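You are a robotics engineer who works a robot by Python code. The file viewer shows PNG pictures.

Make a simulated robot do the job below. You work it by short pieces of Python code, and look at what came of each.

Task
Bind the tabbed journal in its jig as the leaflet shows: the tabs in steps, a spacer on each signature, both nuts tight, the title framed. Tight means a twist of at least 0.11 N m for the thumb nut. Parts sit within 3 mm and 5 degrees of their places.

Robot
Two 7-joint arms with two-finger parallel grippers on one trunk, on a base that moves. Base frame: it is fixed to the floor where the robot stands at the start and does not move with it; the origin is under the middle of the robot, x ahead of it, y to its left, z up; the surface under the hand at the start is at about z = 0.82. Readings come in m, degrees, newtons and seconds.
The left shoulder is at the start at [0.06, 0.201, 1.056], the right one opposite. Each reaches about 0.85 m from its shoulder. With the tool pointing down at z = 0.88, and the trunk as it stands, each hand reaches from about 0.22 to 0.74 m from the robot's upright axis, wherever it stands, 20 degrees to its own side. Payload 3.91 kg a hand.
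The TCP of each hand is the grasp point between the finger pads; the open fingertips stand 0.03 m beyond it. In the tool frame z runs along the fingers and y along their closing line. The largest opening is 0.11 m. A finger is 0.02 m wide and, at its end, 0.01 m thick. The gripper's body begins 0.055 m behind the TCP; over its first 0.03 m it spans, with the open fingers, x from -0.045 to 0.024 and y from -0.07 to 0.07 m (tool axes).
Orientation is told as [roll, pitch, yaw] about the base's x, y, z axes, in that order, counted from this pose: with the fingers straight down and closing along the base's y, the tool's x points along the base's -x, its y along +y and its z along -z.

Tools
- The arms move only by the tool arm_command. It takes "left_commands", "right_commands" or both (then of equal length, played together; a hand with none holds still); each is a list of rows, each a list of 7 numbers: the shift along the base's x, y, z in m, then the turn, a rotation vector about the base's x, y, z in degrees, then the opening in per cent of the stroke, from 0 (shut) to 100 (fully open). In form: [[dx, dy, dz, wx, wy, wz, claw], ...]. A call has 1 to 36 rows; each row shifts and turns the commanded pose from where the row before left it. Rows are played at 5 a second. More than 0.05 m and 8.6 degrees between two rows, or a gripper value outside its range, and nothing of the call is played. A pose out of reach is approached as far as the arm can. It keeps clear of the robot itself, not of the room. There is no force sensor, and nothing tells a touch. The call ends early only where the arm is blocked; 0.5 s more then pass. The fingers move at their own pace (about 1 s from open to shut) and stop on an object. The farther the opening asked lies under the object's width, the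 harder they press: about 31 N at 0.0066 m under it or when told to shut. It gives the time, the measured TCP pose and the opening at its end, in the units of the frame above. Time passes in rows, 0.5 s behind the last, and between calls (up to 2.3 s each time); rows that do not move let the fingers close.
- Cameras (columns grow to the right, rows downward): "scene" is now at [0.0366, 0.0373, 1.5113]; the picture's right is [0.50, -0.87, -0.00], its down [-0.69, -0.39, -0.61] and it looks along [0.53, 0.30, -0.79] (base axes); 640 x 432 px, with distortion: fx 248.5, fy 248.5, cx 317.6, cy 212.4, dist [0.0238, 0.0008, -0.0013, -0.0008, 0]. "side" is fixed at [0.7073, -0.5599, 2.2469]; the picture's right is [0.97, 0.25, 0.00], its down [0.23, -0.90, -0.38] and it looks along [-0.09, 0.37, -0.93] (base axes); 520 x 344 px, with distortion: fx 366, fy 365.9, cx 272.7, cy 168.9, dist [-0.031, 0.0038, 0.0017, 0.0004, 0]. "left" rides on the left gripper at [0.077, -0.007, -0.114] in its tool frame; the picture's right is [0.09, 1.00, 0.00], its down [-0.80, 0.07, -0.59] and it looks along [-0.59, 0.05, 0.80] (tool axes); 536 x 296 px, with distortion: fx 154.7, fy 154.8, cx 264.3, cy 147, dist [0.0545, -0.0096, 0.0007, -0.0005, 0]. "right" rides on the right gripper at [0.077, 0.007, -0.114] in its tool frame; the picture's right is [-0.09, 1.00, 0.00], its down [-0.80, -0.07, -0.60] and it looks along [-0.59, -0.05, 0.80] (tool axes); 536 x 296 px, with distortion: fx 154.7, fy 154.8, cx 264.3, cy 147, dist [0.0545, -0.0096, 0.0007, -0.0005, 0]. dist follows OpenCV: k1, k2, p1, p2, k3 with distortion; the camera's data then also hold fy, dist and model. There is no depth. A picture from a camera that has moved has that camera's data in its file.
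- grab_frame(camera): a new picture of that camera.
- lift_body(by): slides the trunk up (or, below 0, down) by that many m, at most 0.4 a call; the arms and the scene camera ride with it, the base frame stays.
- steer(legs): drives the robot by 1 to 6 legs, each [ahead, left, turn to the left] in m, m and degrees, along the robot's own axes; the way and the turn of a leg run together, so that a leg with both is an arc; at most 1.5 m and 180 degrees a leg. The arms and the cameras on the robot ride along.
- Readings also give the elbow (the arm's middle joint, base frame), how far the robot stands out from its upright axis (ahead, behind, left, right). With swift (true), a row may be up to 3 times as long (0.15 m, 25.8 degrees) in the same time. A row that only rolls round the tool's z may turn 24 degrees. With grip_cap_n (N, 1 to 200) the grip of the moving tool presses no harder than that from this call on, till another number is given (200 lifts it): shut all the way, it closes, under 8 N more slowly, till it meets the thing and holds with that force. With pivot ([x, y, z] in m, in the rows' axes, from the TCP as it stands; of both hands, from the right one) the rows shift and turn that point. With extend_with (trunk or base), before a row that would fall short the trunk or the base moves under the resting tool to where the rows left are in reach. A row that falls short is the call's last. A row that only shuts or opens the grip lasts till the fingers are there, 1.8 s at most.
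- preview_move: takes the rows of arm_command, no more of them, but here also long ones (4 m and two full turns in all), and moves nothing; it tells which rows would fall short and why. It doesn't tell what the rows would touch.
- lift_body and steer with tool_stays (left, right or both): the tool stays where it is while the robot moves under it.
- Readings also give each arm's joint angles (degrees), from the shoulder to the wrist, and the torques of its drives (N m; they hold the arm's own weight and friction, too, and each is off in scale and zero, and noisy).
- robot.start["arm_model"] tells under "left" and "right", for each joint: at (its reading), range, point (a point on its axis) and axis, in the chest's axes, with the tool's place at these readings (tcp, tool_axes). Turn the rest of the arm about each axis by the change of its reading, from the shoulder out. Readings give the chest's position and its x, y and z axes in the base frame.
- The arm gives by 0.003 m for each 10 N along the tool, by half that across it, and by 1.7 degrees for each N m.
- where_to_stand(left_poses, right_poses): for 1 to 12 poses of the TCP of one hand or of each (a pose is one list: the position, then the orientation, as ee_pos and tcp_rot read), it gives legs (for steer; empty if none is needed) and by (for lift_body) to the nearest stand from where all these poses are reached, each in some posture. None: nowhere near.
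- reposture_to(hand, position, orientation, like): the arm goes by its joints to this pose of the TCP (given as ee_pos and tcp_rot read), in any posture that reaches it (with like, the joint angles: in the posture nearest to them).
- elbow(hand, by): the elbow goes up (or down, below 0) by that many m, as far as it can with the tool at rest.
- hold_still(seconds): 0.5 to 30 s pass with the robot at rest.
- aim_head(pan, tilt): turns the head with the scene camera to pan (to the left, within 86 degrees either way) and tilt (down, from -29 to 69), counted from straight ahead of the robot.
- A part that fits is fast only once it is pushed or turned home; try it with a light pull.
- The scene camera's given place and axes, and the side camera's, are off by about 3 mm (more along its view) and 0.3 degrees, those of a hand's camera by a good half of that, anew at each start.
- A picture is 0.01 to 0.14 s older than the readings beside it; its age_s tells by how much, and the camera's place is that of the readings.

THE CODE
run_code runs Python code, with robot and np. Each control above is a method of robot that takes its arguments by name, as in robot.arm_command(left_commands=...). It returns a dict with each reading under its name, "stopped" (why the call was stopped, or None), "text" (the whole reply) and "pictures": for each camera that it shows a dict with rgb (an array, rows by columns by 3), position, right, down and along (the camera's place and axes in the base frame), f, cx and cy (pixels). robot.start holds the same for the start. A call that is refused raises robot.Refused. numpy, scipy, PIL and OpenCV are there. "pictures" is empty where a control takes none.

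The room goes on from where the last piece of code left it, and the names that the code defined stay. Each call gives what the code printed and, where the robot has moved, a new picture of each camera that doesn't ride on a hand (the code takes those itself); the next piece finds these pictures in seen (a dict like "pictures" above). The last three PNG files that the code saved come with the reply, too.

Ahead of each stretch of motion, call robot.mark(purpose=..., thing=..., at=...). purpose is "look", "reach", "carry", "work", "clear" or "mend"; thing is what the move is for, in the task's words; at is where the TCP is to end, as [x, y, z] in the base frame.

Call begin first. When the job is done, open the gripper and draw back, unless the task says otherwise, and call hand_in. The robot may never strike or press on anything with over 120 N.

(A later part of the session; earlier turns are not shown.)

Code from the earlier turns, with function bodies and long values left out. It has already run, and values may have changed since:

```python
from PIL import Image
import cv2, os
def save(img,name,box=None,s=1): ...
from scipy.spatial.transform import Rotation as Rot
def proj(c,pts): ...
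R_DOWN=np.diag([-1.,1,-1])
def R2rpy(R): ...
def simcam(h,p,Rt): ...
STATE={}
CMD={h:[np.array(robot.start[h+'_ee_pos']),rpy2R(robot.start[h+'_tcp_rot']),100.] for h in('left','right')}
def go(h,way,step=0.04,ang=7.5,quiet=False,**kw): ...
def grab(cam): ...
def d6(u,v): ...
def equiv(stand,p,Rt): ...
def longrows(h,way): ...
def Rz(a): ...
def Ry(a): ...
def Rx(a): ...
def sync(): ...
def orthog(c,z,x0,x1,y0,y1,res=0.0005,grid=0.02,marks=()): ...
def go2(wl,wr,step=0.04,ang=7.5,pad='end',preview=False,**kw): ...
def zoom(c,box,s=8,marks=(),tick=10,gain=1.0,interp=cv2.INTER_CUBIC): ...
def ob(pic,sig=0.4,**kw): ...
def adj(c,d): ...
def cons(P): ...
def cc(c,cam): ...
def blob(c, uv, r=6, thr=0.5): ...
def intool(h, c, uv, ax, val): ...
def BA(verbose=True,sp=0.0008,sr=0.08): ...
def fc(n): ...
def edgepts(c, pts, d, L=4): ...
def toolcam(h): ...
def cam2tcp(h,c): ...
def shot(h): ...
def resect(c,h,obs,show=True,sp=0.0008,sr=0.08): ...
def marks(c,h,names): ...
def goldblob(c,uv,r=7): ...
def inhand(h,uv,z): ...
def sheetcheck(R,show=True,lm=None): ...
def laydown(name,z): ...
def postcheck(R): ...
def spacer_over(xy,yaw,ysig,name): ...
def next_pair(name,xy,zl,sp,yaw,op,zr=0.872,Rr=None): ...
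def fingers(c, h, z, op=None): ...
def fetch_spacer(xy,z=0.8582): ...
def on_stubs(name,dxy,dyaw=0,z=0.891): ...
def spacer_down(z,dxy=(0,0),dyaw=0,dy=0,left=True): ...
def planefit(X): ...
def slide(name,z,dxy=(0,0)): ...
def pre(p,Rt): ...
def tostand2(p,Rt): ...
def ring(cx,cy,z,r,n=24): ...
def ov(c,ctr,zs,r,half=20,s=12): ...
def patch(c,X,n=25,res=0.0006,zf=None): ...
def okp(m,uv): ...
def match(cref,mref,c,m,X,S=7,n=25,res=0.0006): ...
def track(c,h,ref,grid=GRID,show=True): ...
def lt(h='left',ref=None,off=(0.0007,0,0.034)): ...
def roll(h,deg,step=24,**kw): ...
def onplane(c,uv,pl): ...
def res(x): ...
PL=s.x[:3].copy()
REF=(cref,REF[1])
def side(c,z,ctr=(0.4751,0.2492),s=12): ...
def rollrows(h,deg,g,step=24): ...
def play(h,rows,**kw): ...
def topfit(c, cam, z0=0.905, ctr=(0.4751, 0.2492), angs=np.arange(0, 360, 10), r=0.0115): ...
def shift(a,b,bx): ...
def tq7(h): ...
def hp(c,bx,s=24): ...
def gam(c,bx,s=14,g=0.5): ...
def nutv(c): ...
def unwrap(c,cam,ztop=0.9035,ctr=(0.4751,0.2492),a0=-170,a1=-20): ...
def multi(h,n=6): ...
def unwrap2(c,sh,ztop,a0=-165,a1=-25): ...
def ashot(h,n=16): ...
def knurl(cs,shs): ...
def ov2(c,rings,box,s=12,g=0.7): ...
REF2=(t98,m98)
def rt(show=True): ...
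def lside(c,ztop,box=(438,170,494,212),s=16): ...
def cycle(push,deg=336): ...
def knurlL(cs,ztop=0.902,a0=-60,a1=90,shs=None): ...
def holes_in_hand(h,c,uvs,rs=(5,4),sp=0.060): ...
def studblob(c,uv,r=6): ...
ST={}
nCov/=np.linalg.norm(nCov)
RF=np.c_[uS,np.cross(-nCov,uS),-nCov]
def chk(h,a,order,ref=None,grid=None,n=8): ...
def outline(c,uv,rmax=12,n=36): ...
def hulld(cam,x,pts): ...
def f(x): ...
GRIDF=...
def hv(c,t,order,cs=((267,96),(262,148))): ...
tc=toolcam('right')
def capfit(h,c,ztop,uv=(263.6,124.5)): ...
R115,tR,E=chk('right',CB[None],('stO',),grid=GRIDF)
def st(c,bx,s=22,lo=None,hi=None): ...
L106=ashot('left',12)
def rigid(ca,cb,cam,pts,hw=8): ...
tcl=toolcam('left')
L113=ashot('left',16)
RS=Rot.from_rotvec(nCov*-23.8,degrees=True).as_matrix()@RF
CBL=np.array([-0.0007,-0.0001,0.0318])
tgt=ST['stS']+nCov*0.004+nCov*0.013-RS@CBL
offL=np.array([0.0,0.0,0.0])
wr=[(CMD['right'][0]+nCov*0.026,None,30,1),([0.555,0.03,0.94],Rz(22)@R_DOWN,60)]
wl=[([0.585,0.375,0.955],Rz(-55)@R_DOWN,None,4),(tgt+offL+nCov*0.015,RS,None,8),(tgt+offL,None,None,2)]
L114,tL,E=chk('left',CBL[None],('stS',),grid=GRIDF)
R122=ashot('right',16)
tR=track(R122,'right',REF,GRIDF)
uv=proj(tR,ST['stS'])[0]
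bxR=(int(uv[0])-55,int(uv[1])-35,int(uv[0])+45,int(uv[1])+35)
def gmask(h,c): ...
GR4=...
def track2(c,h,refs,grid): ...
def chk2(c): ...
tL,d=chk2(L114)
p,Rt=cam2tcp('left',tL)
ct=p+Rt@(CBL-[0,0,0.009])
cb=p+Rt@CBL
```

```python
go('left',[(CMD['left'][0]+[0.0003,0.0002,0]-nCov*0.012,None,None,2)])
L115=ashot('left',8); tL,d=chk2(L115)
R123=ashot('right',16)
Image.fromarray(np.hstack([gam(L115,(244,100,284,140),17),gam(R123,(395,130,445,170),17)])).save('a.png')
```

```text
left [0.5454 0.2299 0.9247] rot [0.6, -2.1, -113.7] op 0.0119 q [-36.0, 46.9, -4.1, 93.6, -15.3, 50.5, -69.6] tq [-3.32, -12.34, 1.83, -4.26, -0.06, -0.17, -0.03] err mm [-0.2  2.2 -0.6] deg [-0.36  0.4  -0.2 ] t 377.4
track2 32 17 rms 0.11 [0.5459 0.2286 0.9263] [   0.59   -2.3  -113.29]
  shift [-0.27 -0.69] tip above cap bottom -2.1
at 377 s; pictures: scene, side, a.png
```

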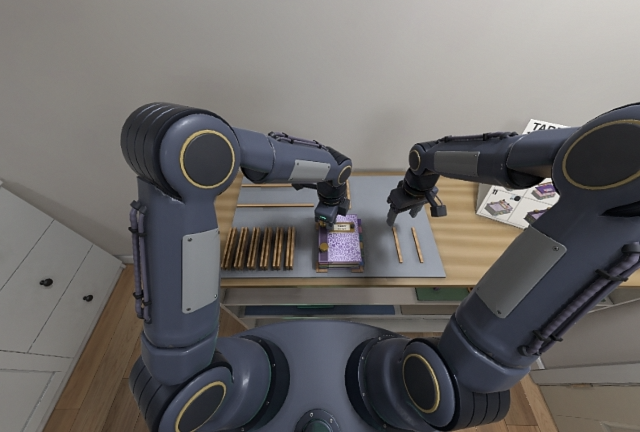

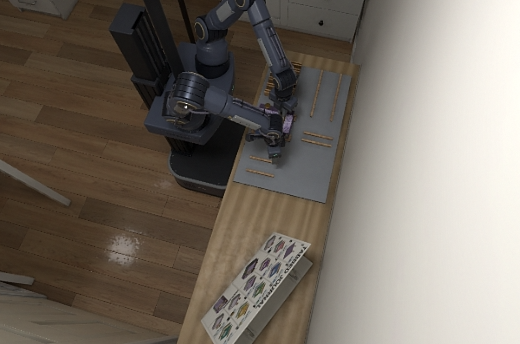

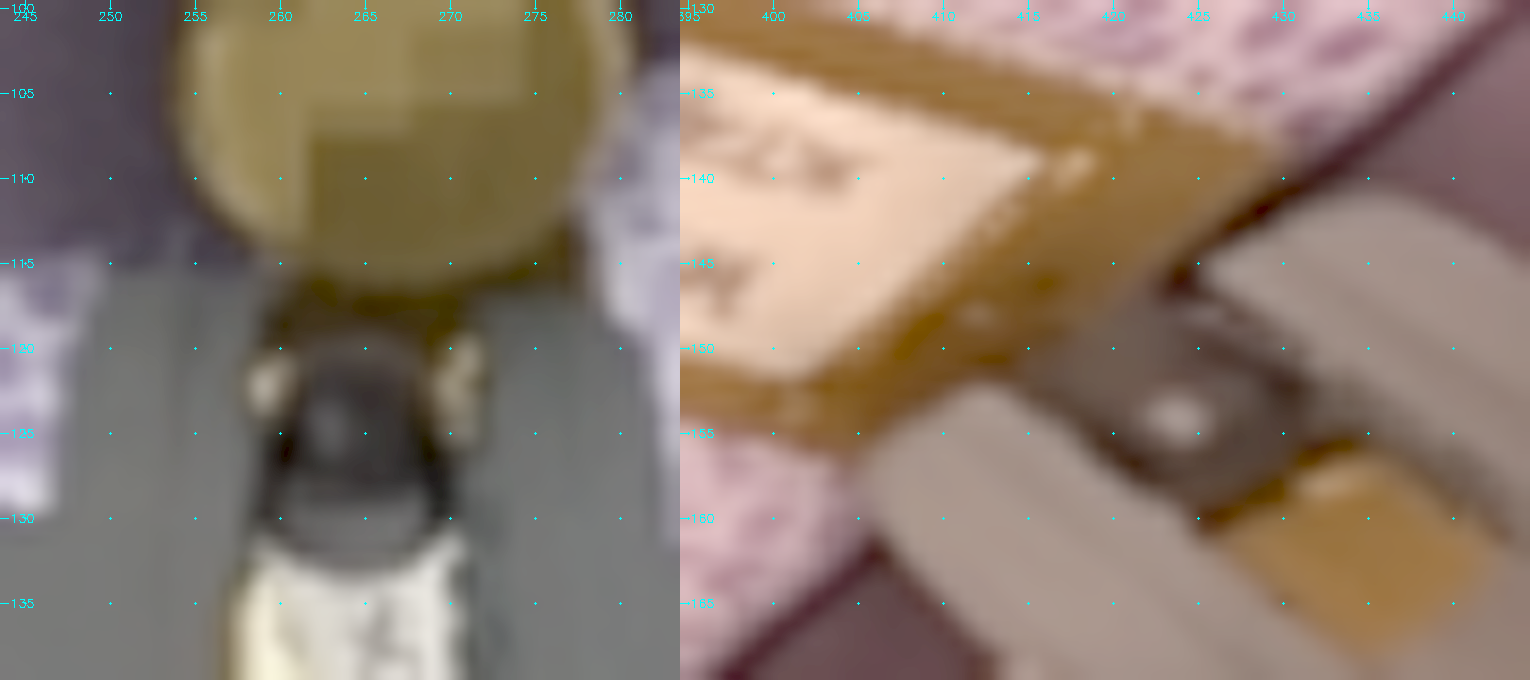

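```python
R0=ashot('right',8)
p=CMD['left'][0]+np.array([-0.0002,-0.0005,0])-nCov*0.005
robot.mark(purpose="carry",thing="second cap onto the inner stud",at=list(map(float,p-nCov*0.002)))
go('left',[(p,None,None,3)])
c=ashot('left',8); tL,d=chk2(c)
R1=ashot('right',8)
print(STATE['left_joint torques'],STATE['left_opening'])
save(np.vstack([gam(R0,(365,115,445,165),10),gam(R1,(365,115,445,165),10)]),'a.png') if save.__code__.co_varnames[0]!='name' else None
```

```text
left [0.5442 0.2286 0.92  ] rot [0.7, -2.1, -113.7] op 0.0119 q [-35.9, 47.4, -4.1, 93.9, -15.5, 49.7, -69.4] tq [-3.11, -11.66, 1.8, -4.43, 0.02, -0.16, -0.05] err mm [-1.2  1.5 -0.3] deg [-0.4   0.31 -0.19] t 378.3
track2 26 14 rms 0.1 [0.5454 0.2279 0.9212] [   0.61   -2.18 -113.42]
  shift [ 0.19 -0.27] tip above cap bottom 3.0
[-3.11, -11.66, 1.8, -4.43, 0.02, -0.16, -0.05] 0.0119
at 378 s; pictures: scene, side, a.png
```

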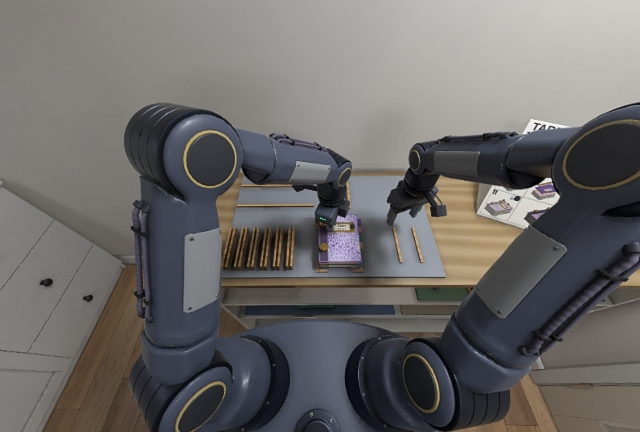

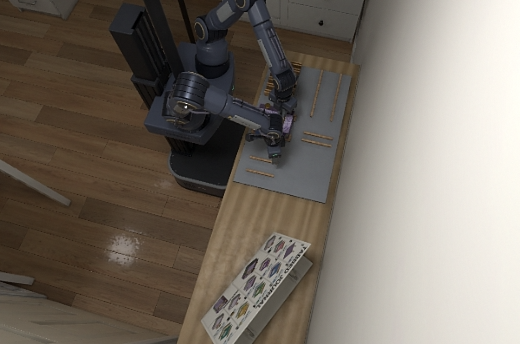

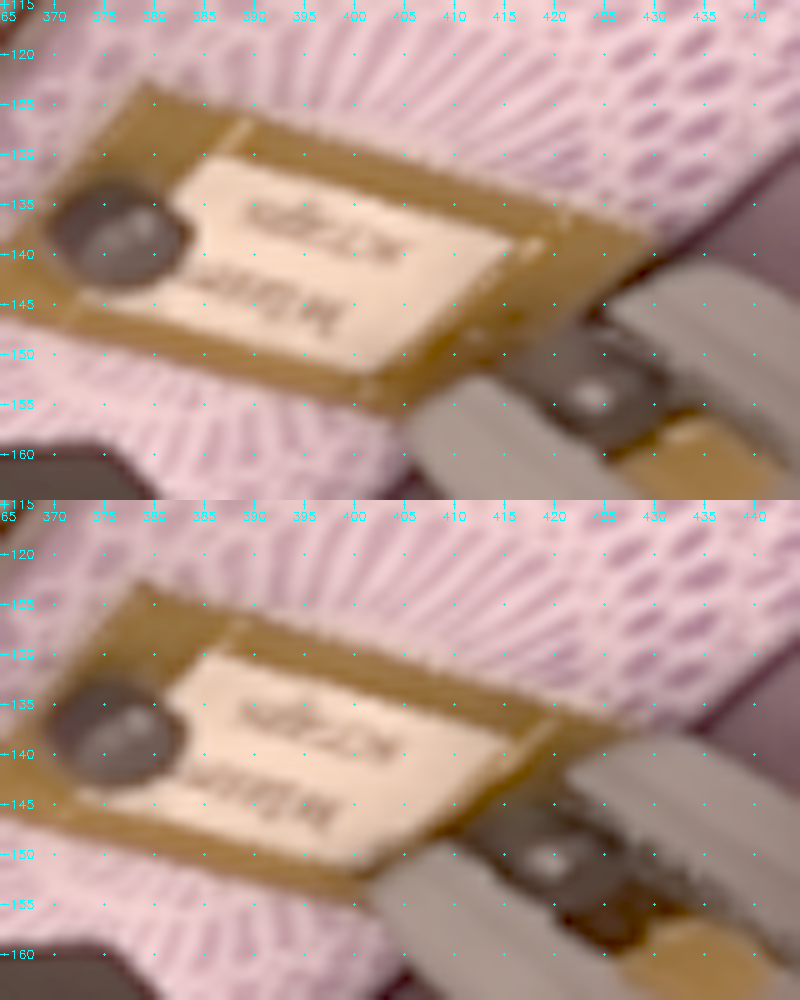

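```python
p=CMD['left'][0]-nCov*0.005
robot.mark(purpose="work",thing="push second cap home on the inner stud",at=list(map(float,p)))
go('left',[(p,None,None,3)])
c=ashot('left',8); tL,d=chk2(c)
R2=ashot('right',8)
print(shift(R1,R2,(365,125,400,150)),shift(R1,R2,(395,115,420,130)))
save(np.vstack([gam(R1,(365,115,445,165),10),gam(R2,(365,115,445,165),10)]),'a.png')
```

```text
left [0.5444 0.2294 0.9184] rot [0.7, -2.2, -113.7] op 0.0119 q [-35.9, 47.7, -4.1, 93.9, -15.5, 49.4, -69.4] tq [-2.23, -7.94, 1.28, -3.03, -0.04, -0.26, -0.09] err mm [-1.   2.5  3.1] deg [-0.49  0.35 -0.19] t 379.2
track2 26 13 rms 0.07 [0.5455 0.2273 0.9186] [   0.68   -2.19 -113.48]
  shift [0.03 0.27] tip above cap bottom 5.6
(array([-0.12,  0.08], dtype=float32), 0.993) (array([-0.22,  0.1 ], dtype=float32), 0.941)
at 379 s; pictures: scene, side, a.png
```

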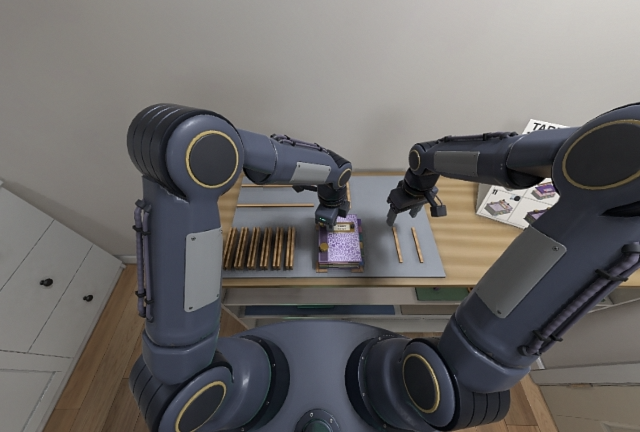

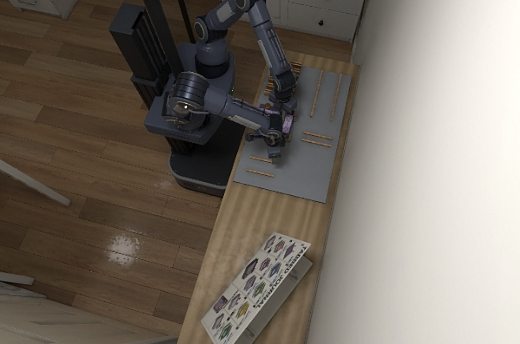

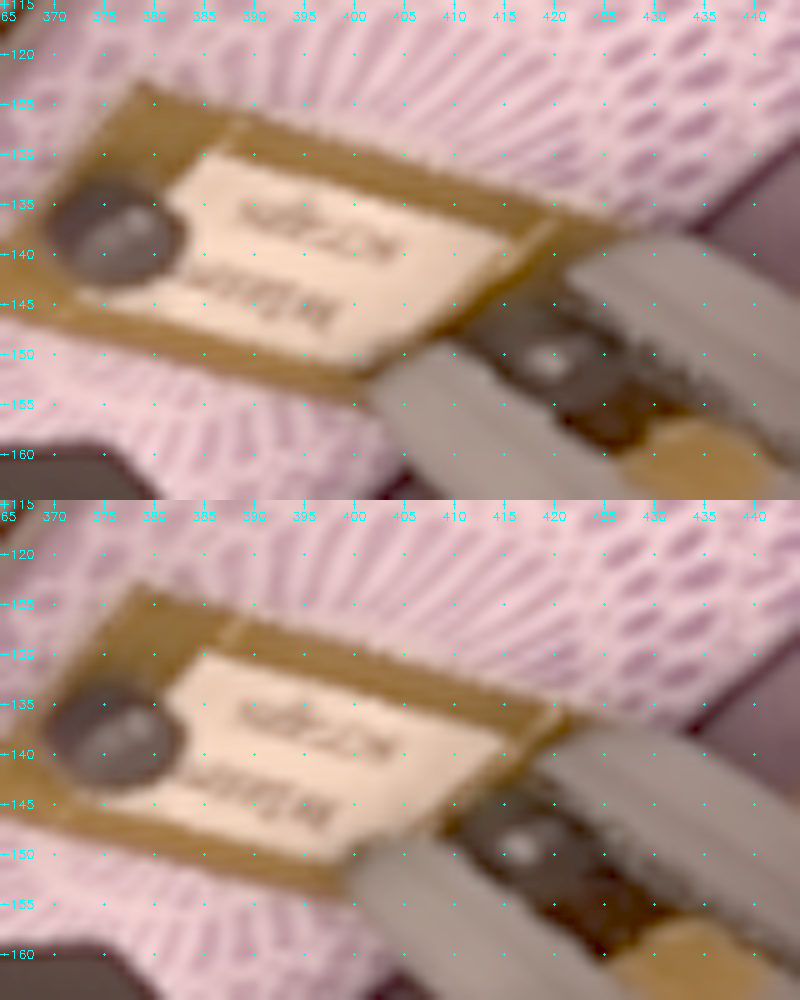

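```python
p=CMD['left'][0]-nCov*0.0042
go('left',[(p,None,None,2)])
c=ashot('left',8); tL,d=chk2(c)
R3=ashot('right',8)
print(shift(R2,R3,(365,125,400,150)),shift(R2,R3,(405,142,425,156)))
save(np.vstack([gam(R2,(365,115,445,165),10),gam(R3,(365,115,445,165),10)]),'a.png')
```

```text
left [0.5447 0.2289 0.9183] rot [0.7, -1.7, -113.7] op 0.0119 q [-36.1, 47.9, -4.2, 93.6, -15.8, 49.6, -69.2] tq [-1.35, -5.44, 0.45, -0.9, -0.08, -0.53, -0.08] err mm [-0.7  2.1  7.2] deg [-0.03  0.15 -0.19] t 380.1
track2 24 12 rms 0.09 [0.5455 0.227  0.9185] [   0.8    -1.77 -113.62]
  shift [-0.15  0.4 ] tip above cap bottom 5.7
(array([-0.43,  0.11], dtype=float32), 0.993) (array([-0.36,  0.2 ], dtype=float32), 0.986)
at 380 s; pictures: scene, side, a.png
```

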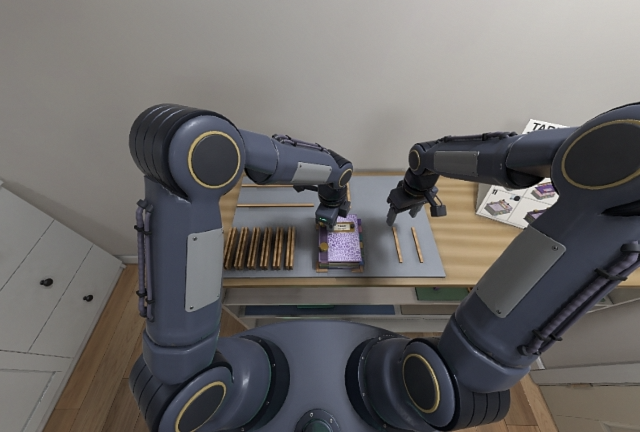

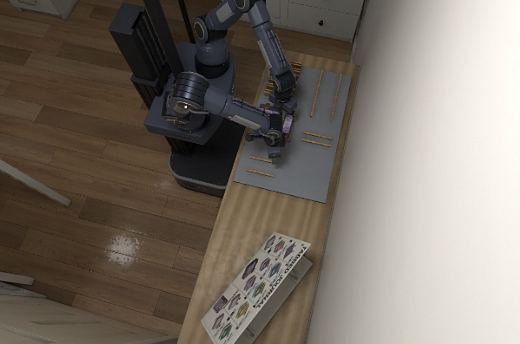

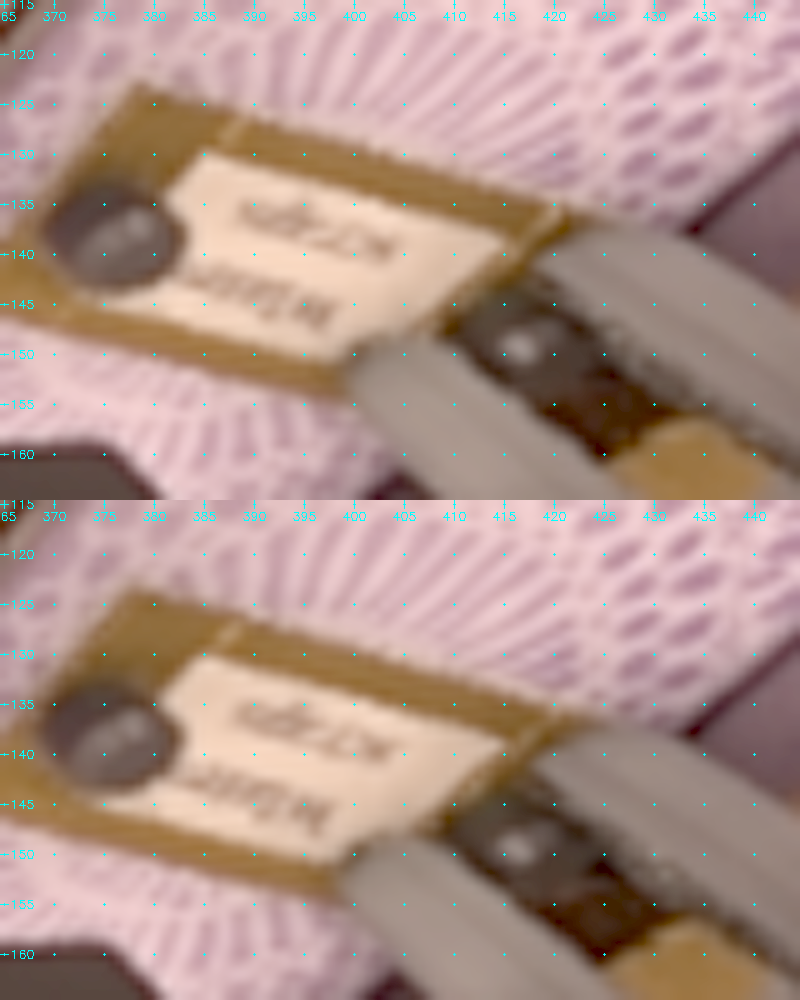

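```python
p=CMD['left'][0]+nCov*0.0105
robot.mark(purpose="work",thing="light pull on the second cap",at=list(map(float,p)))
go('left',[(p,None,None,3)])
c=ashot('left',8); tL,d=chk2(c)
R4=ashot('right',8)
print('frame/outer cap',shift(R1,R4,(365,125,400,150)),'cap vs R3',shift(R3,R4,(405,142,425,156)),'cover',shift(R1,R4,(395,115,420,130)))
save(np.vstack([gam(R3,(365,115,445,165),10),gam(R4,(365,115,445,165),10)]),'a.png')
```

```text
left [0.545  0.2291 0.9209] rot [0.7, -1.7, -113.8] op 0.0119 q [-36.2, 47.5, -4.2, 93.7, -15.8, 50.0, -69.1] tq [-3.98, -12.38, 1.85, -4.25, -0.01, -0.09, -0.04] err mm [-0.4  2.  -0.7] deg [-0.03  0.15 -0.29] t 381.0
track2 26 13 rms 0.1 [0.5458 0.2273 0.9193] [   0.71   -1.74 -113.56]
  shift [-0.34  0.1 ] tip above cap bottom 5.0
frame/outer cap (array([0.28, 0.15], dtype=float32), 0.995) cap vs R3 (array([1.18, 0.38], dtype=float32), 0.985) cover (array([0.41, 0.16], dtype=float32), 0.983)
at 381 s; pictures: scene, side, a.png
```

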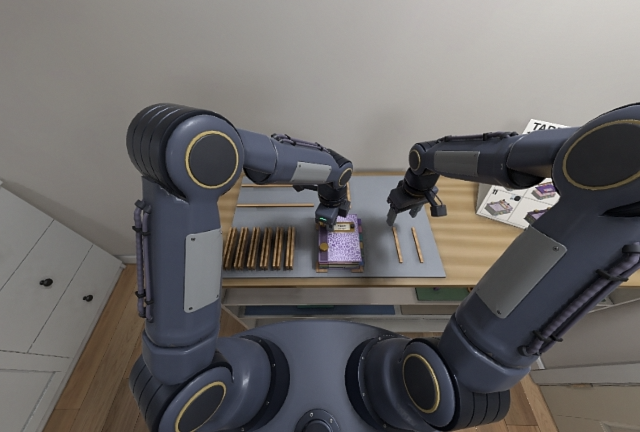

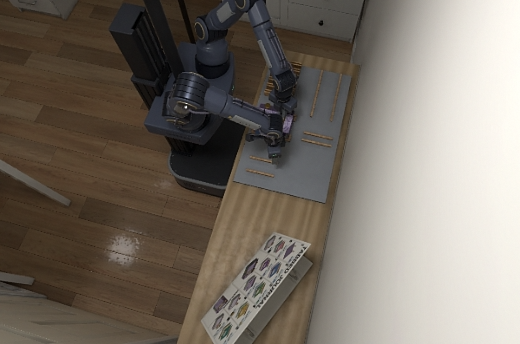

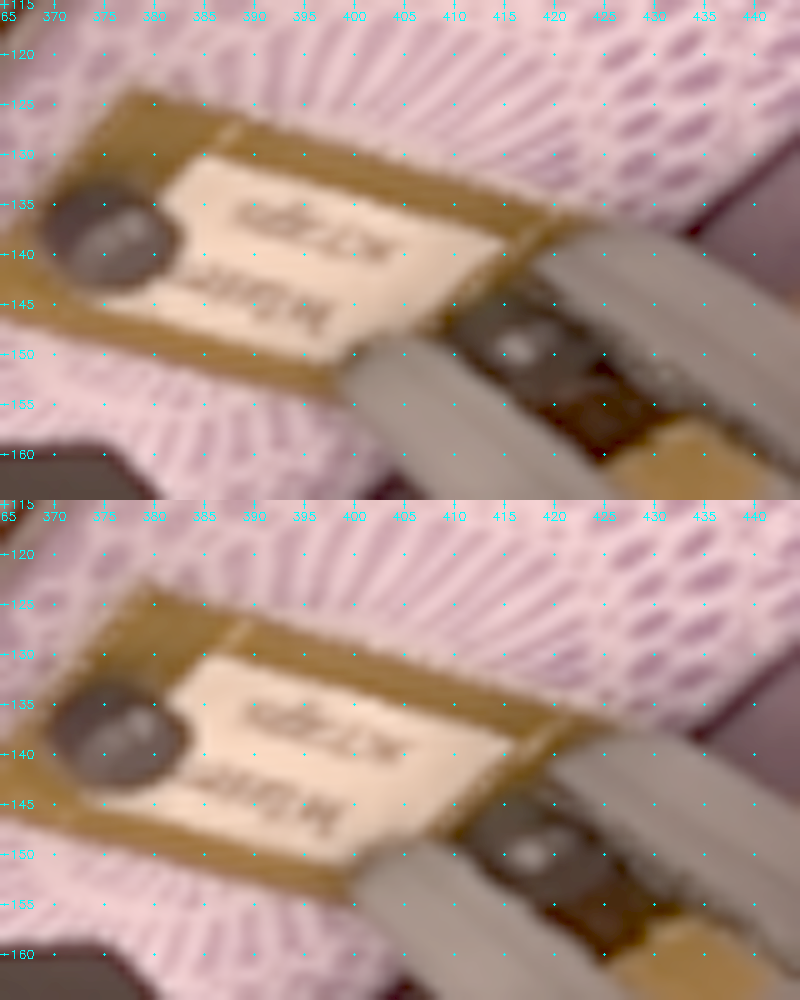

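```python
p=CMD['left'][0]+nCov*0.0025
go('left',[(p,None,None,2)])
c=ashot('left',8); tL,d=chk2(c)
R5=ashot('right',8)
print('frame/outer cap',shift(R4,R5,(365,125,400,150)),'cap',shift(R4,R5,(408,142,428,156)),'cover',shift(R4,R5,(395,115,420,130)))
save(np.vstack([gam(R4,(365,115,445,165),10),gam(R5,(365,115,445,165),10)]),'a.png')
```

```text
left [0.5437 0.2286 0.9215] rot [0.7, -1.7, -113.7] op 0.0119 q [-36.2, 47.2, -4.1, 93.7, -15.8, 50.2, -69.1] tq [-4.1, -13.87, 3.02, -5.47, 0.15, 0.0, -0.06] err mm [-1.7  1.4 -2.6] deg [-0.03  0.15 -0.19] t 381.8
track2 27 14 rms 0.07 [0.5459 0.2275 0.9193] [   0.42   -1.65 -113.23]
  shift [-0.34 -0.2 ] tip above cap bottom 4.9
frame/outer cap (array([1.82, 1.19], dtype=float32), 0.987) cap (array([1.31, 0.96], dtype=float32), 0.99) cover (array([-2.12,  0.2 ], dtype=float32), 0.694)
at 382 s; pictures: scene, side, a.png
```

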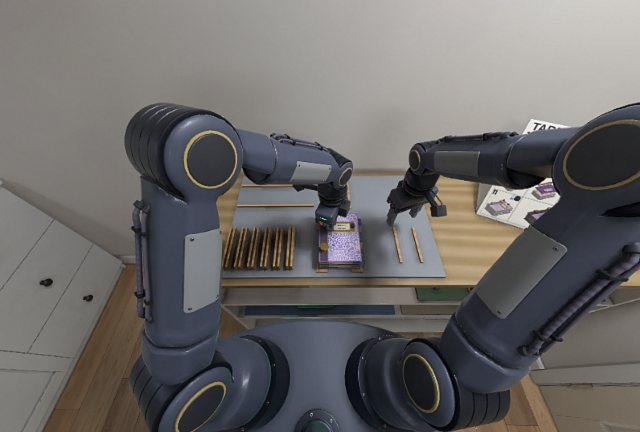

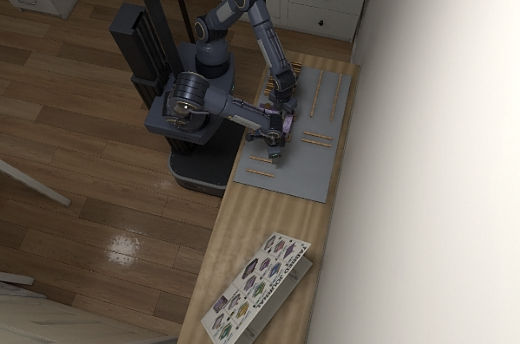

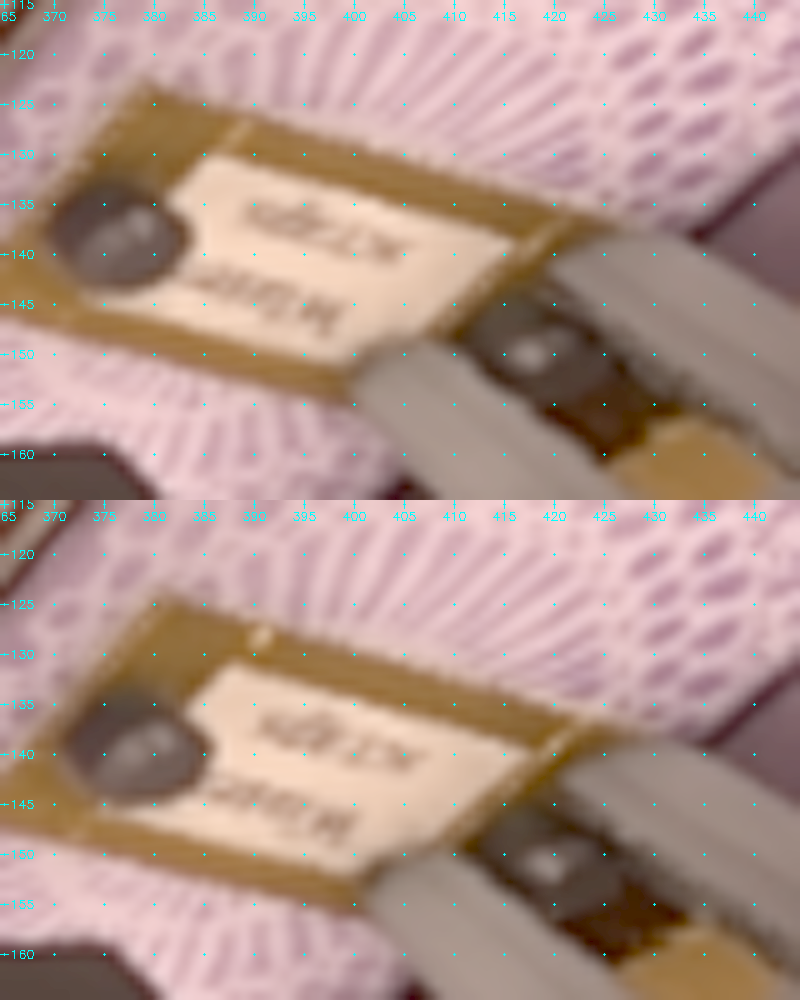

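```python
p=CMD['left'][0]-nCov*0.0062
robot.mark(purpose="clear",thing="second cap",at=[0.56,0.38,0.99])
go('left',[(p,None,None,2),(None,None,22,1)])
print(STATE['left_opening'])
if STATE['left_opening']>0.018:
    go('left',[(p+nCov*0.035,None,22,2),(np.array([0.552,0.29,0.98]),None,60,2),(np.array([0.56,0.38,0.99]),None,80,3)])
R6=ashot('right',8); L6=ashot('left',8)
print('frame/outer cap',shift(R1,R6,(365,125,400,150)))
save(gam(R6,(355,105,465,185),9),'a.png')
save(R6,'b.png',s=2); save(L6,'c.png',s=2)
```

```text
left [0.5449 0.2276 0.9173] rot [0.7, -1.7, -113.7] op 0.0238 q [-36.1, 47.9, -4.1, 93.8, -15.9, 49.6, -69.0] tq [-3.12, -12.5, 2.01, -4.1, 0.04, -0.01, -0.1] err mm [-0.5  0.6 -0.6] deg [-0.03  0.15 -0.19] t 383.0
0.0238
left [0.5572 0.3824 0.9888] rot [0.8, -2.0, -113.8] op 0.0874 q [-21.6, 28.2, -5.1, 100.3, -17.3, 58.1, -86.6] tq [-3.31, -8.56, 2.06, -5.13, -0.05, 0.0, -0.03] err mm [-2.8  2.4 -1.2] deg [-0.34  0.18 -0.29] t 385.0
frame/outer cap (array([-0.19, -0.14], dtype=float32), 0.993)
at 385 s; pictures: scene, side, a.png, b.png, c.png
```

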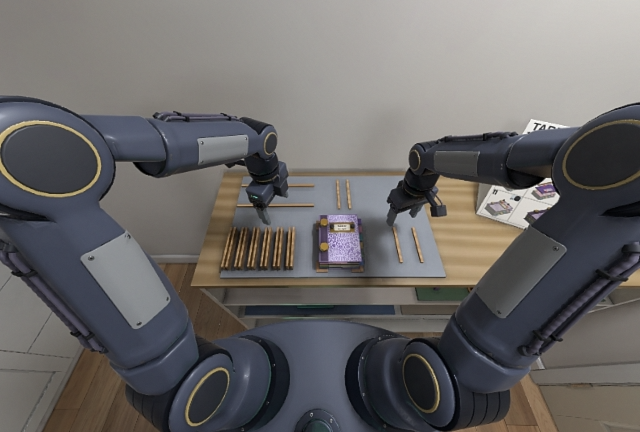

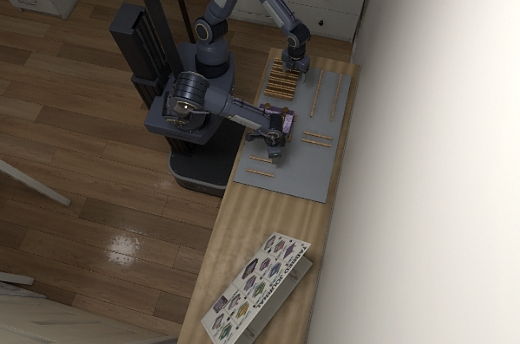

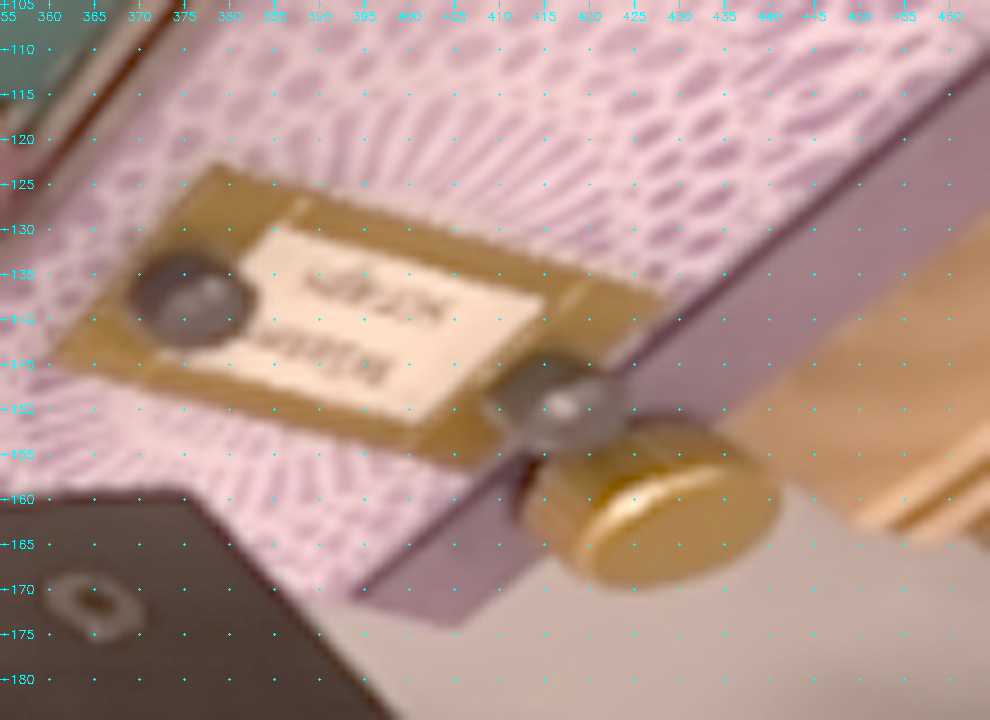

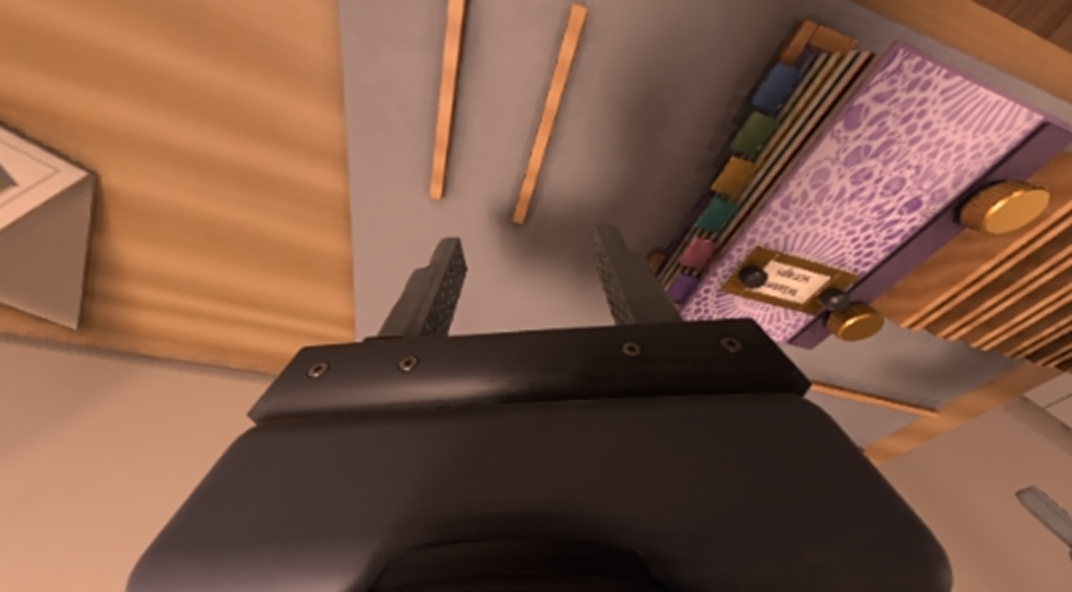

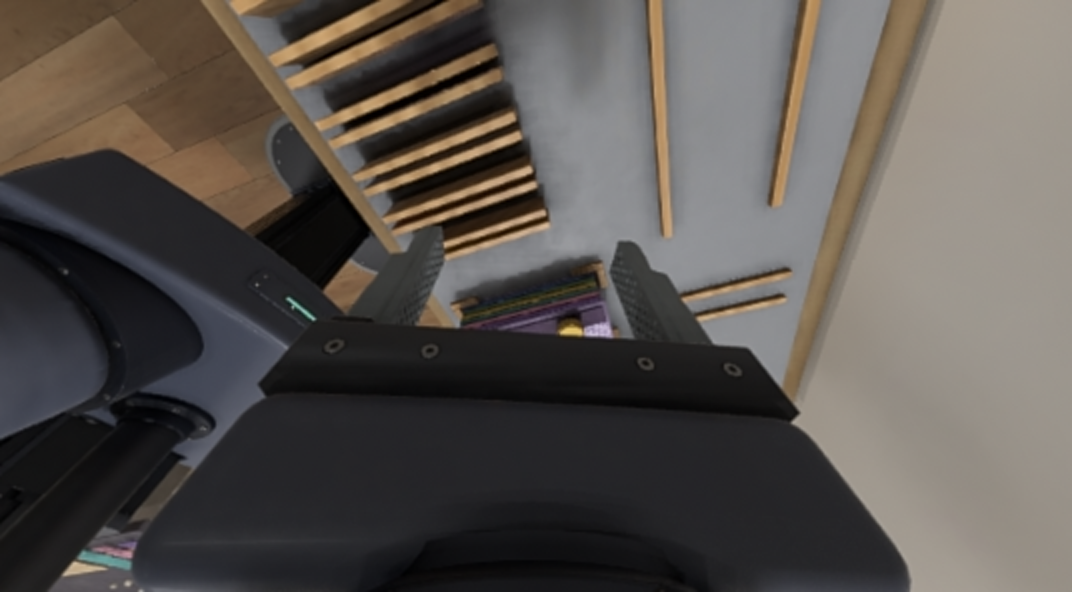

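```python
def avg(cam,n=16):
    a=None
    for _ in range(n):
        c=grab(cam); a=c['rgb'].astype(np.float32) if a is None else a+c['rgb']
    c=dict(c); c['rgb']=np.clip(a/n+0.5,0,255).astype(np.uint8); return c
S=avg('scene',20)
save(gam(S,(300,200,380,285),11,0.7),'a.png')
Rr=avg('right',16)
save(gam(Rr,(310,0,536,190),5,0.6),'b.png')
Ll=avg('left',16)
save(gam(Ll,(215,115,325,180),10,0.5),'c.png')
```

```text
at 385 s; pictures: a.png, b.png, c.png
```

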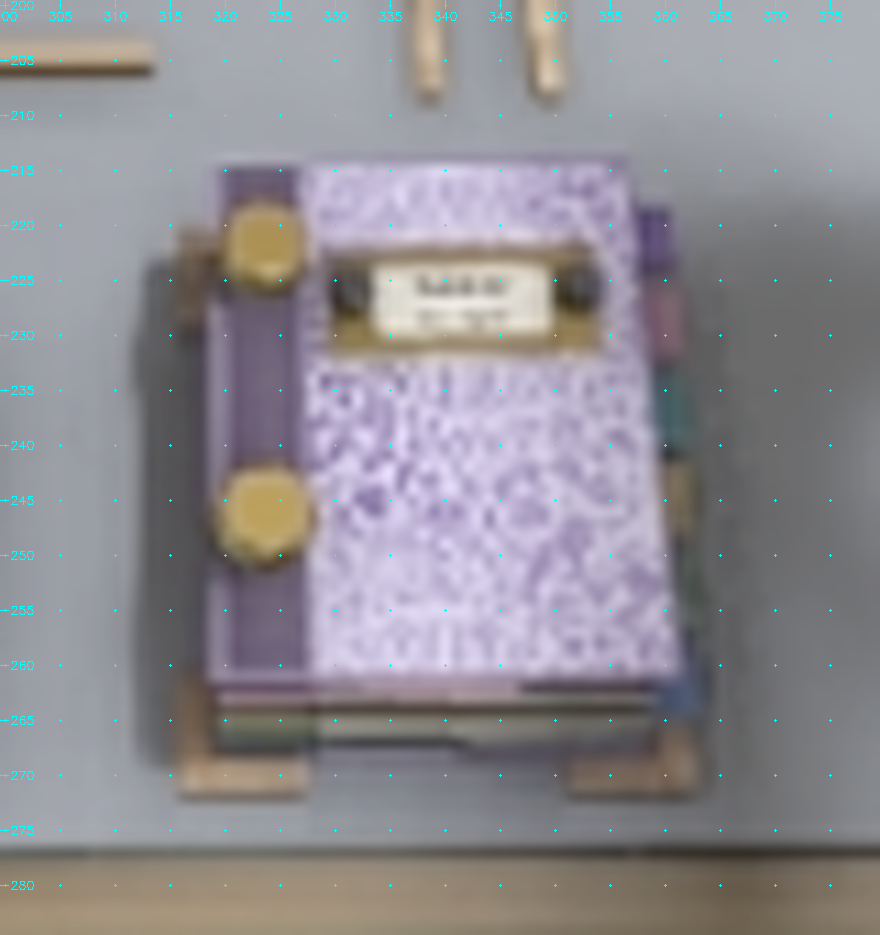

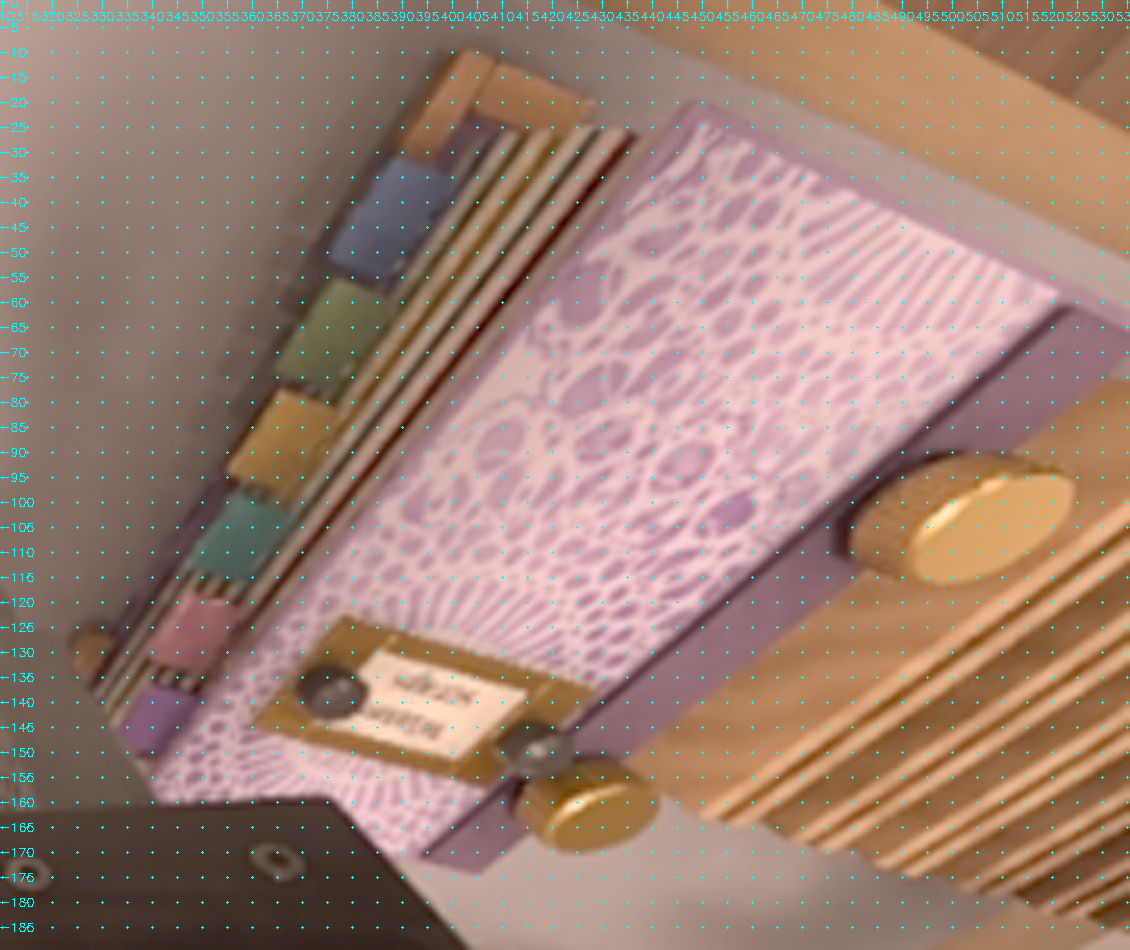

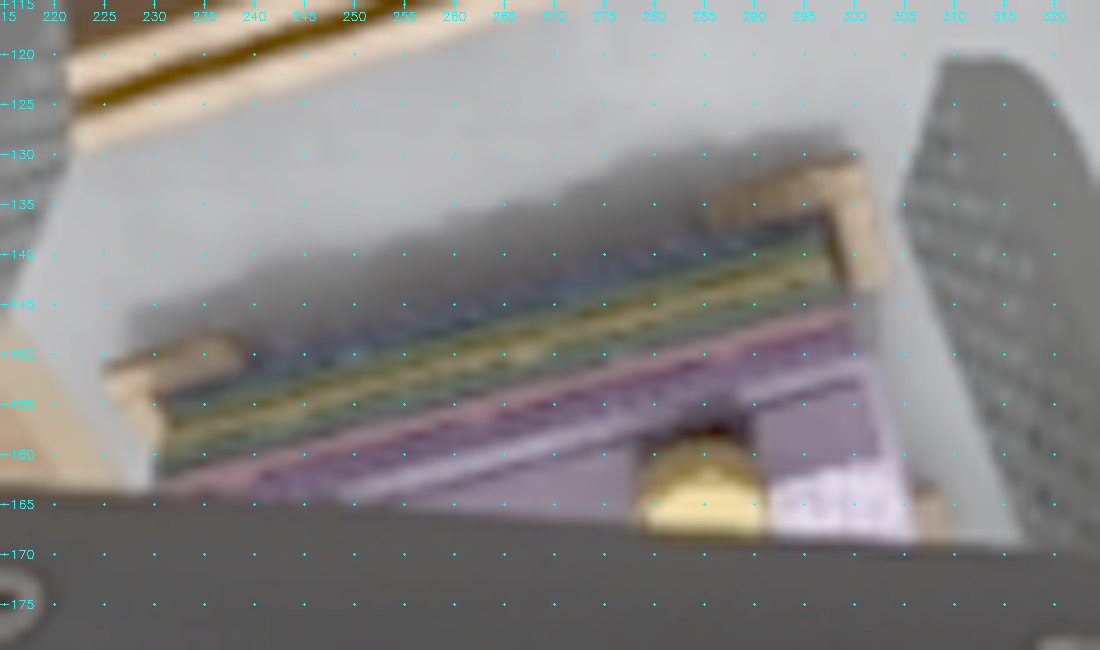

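Request:
hand_in()

```text
Handed in.
```

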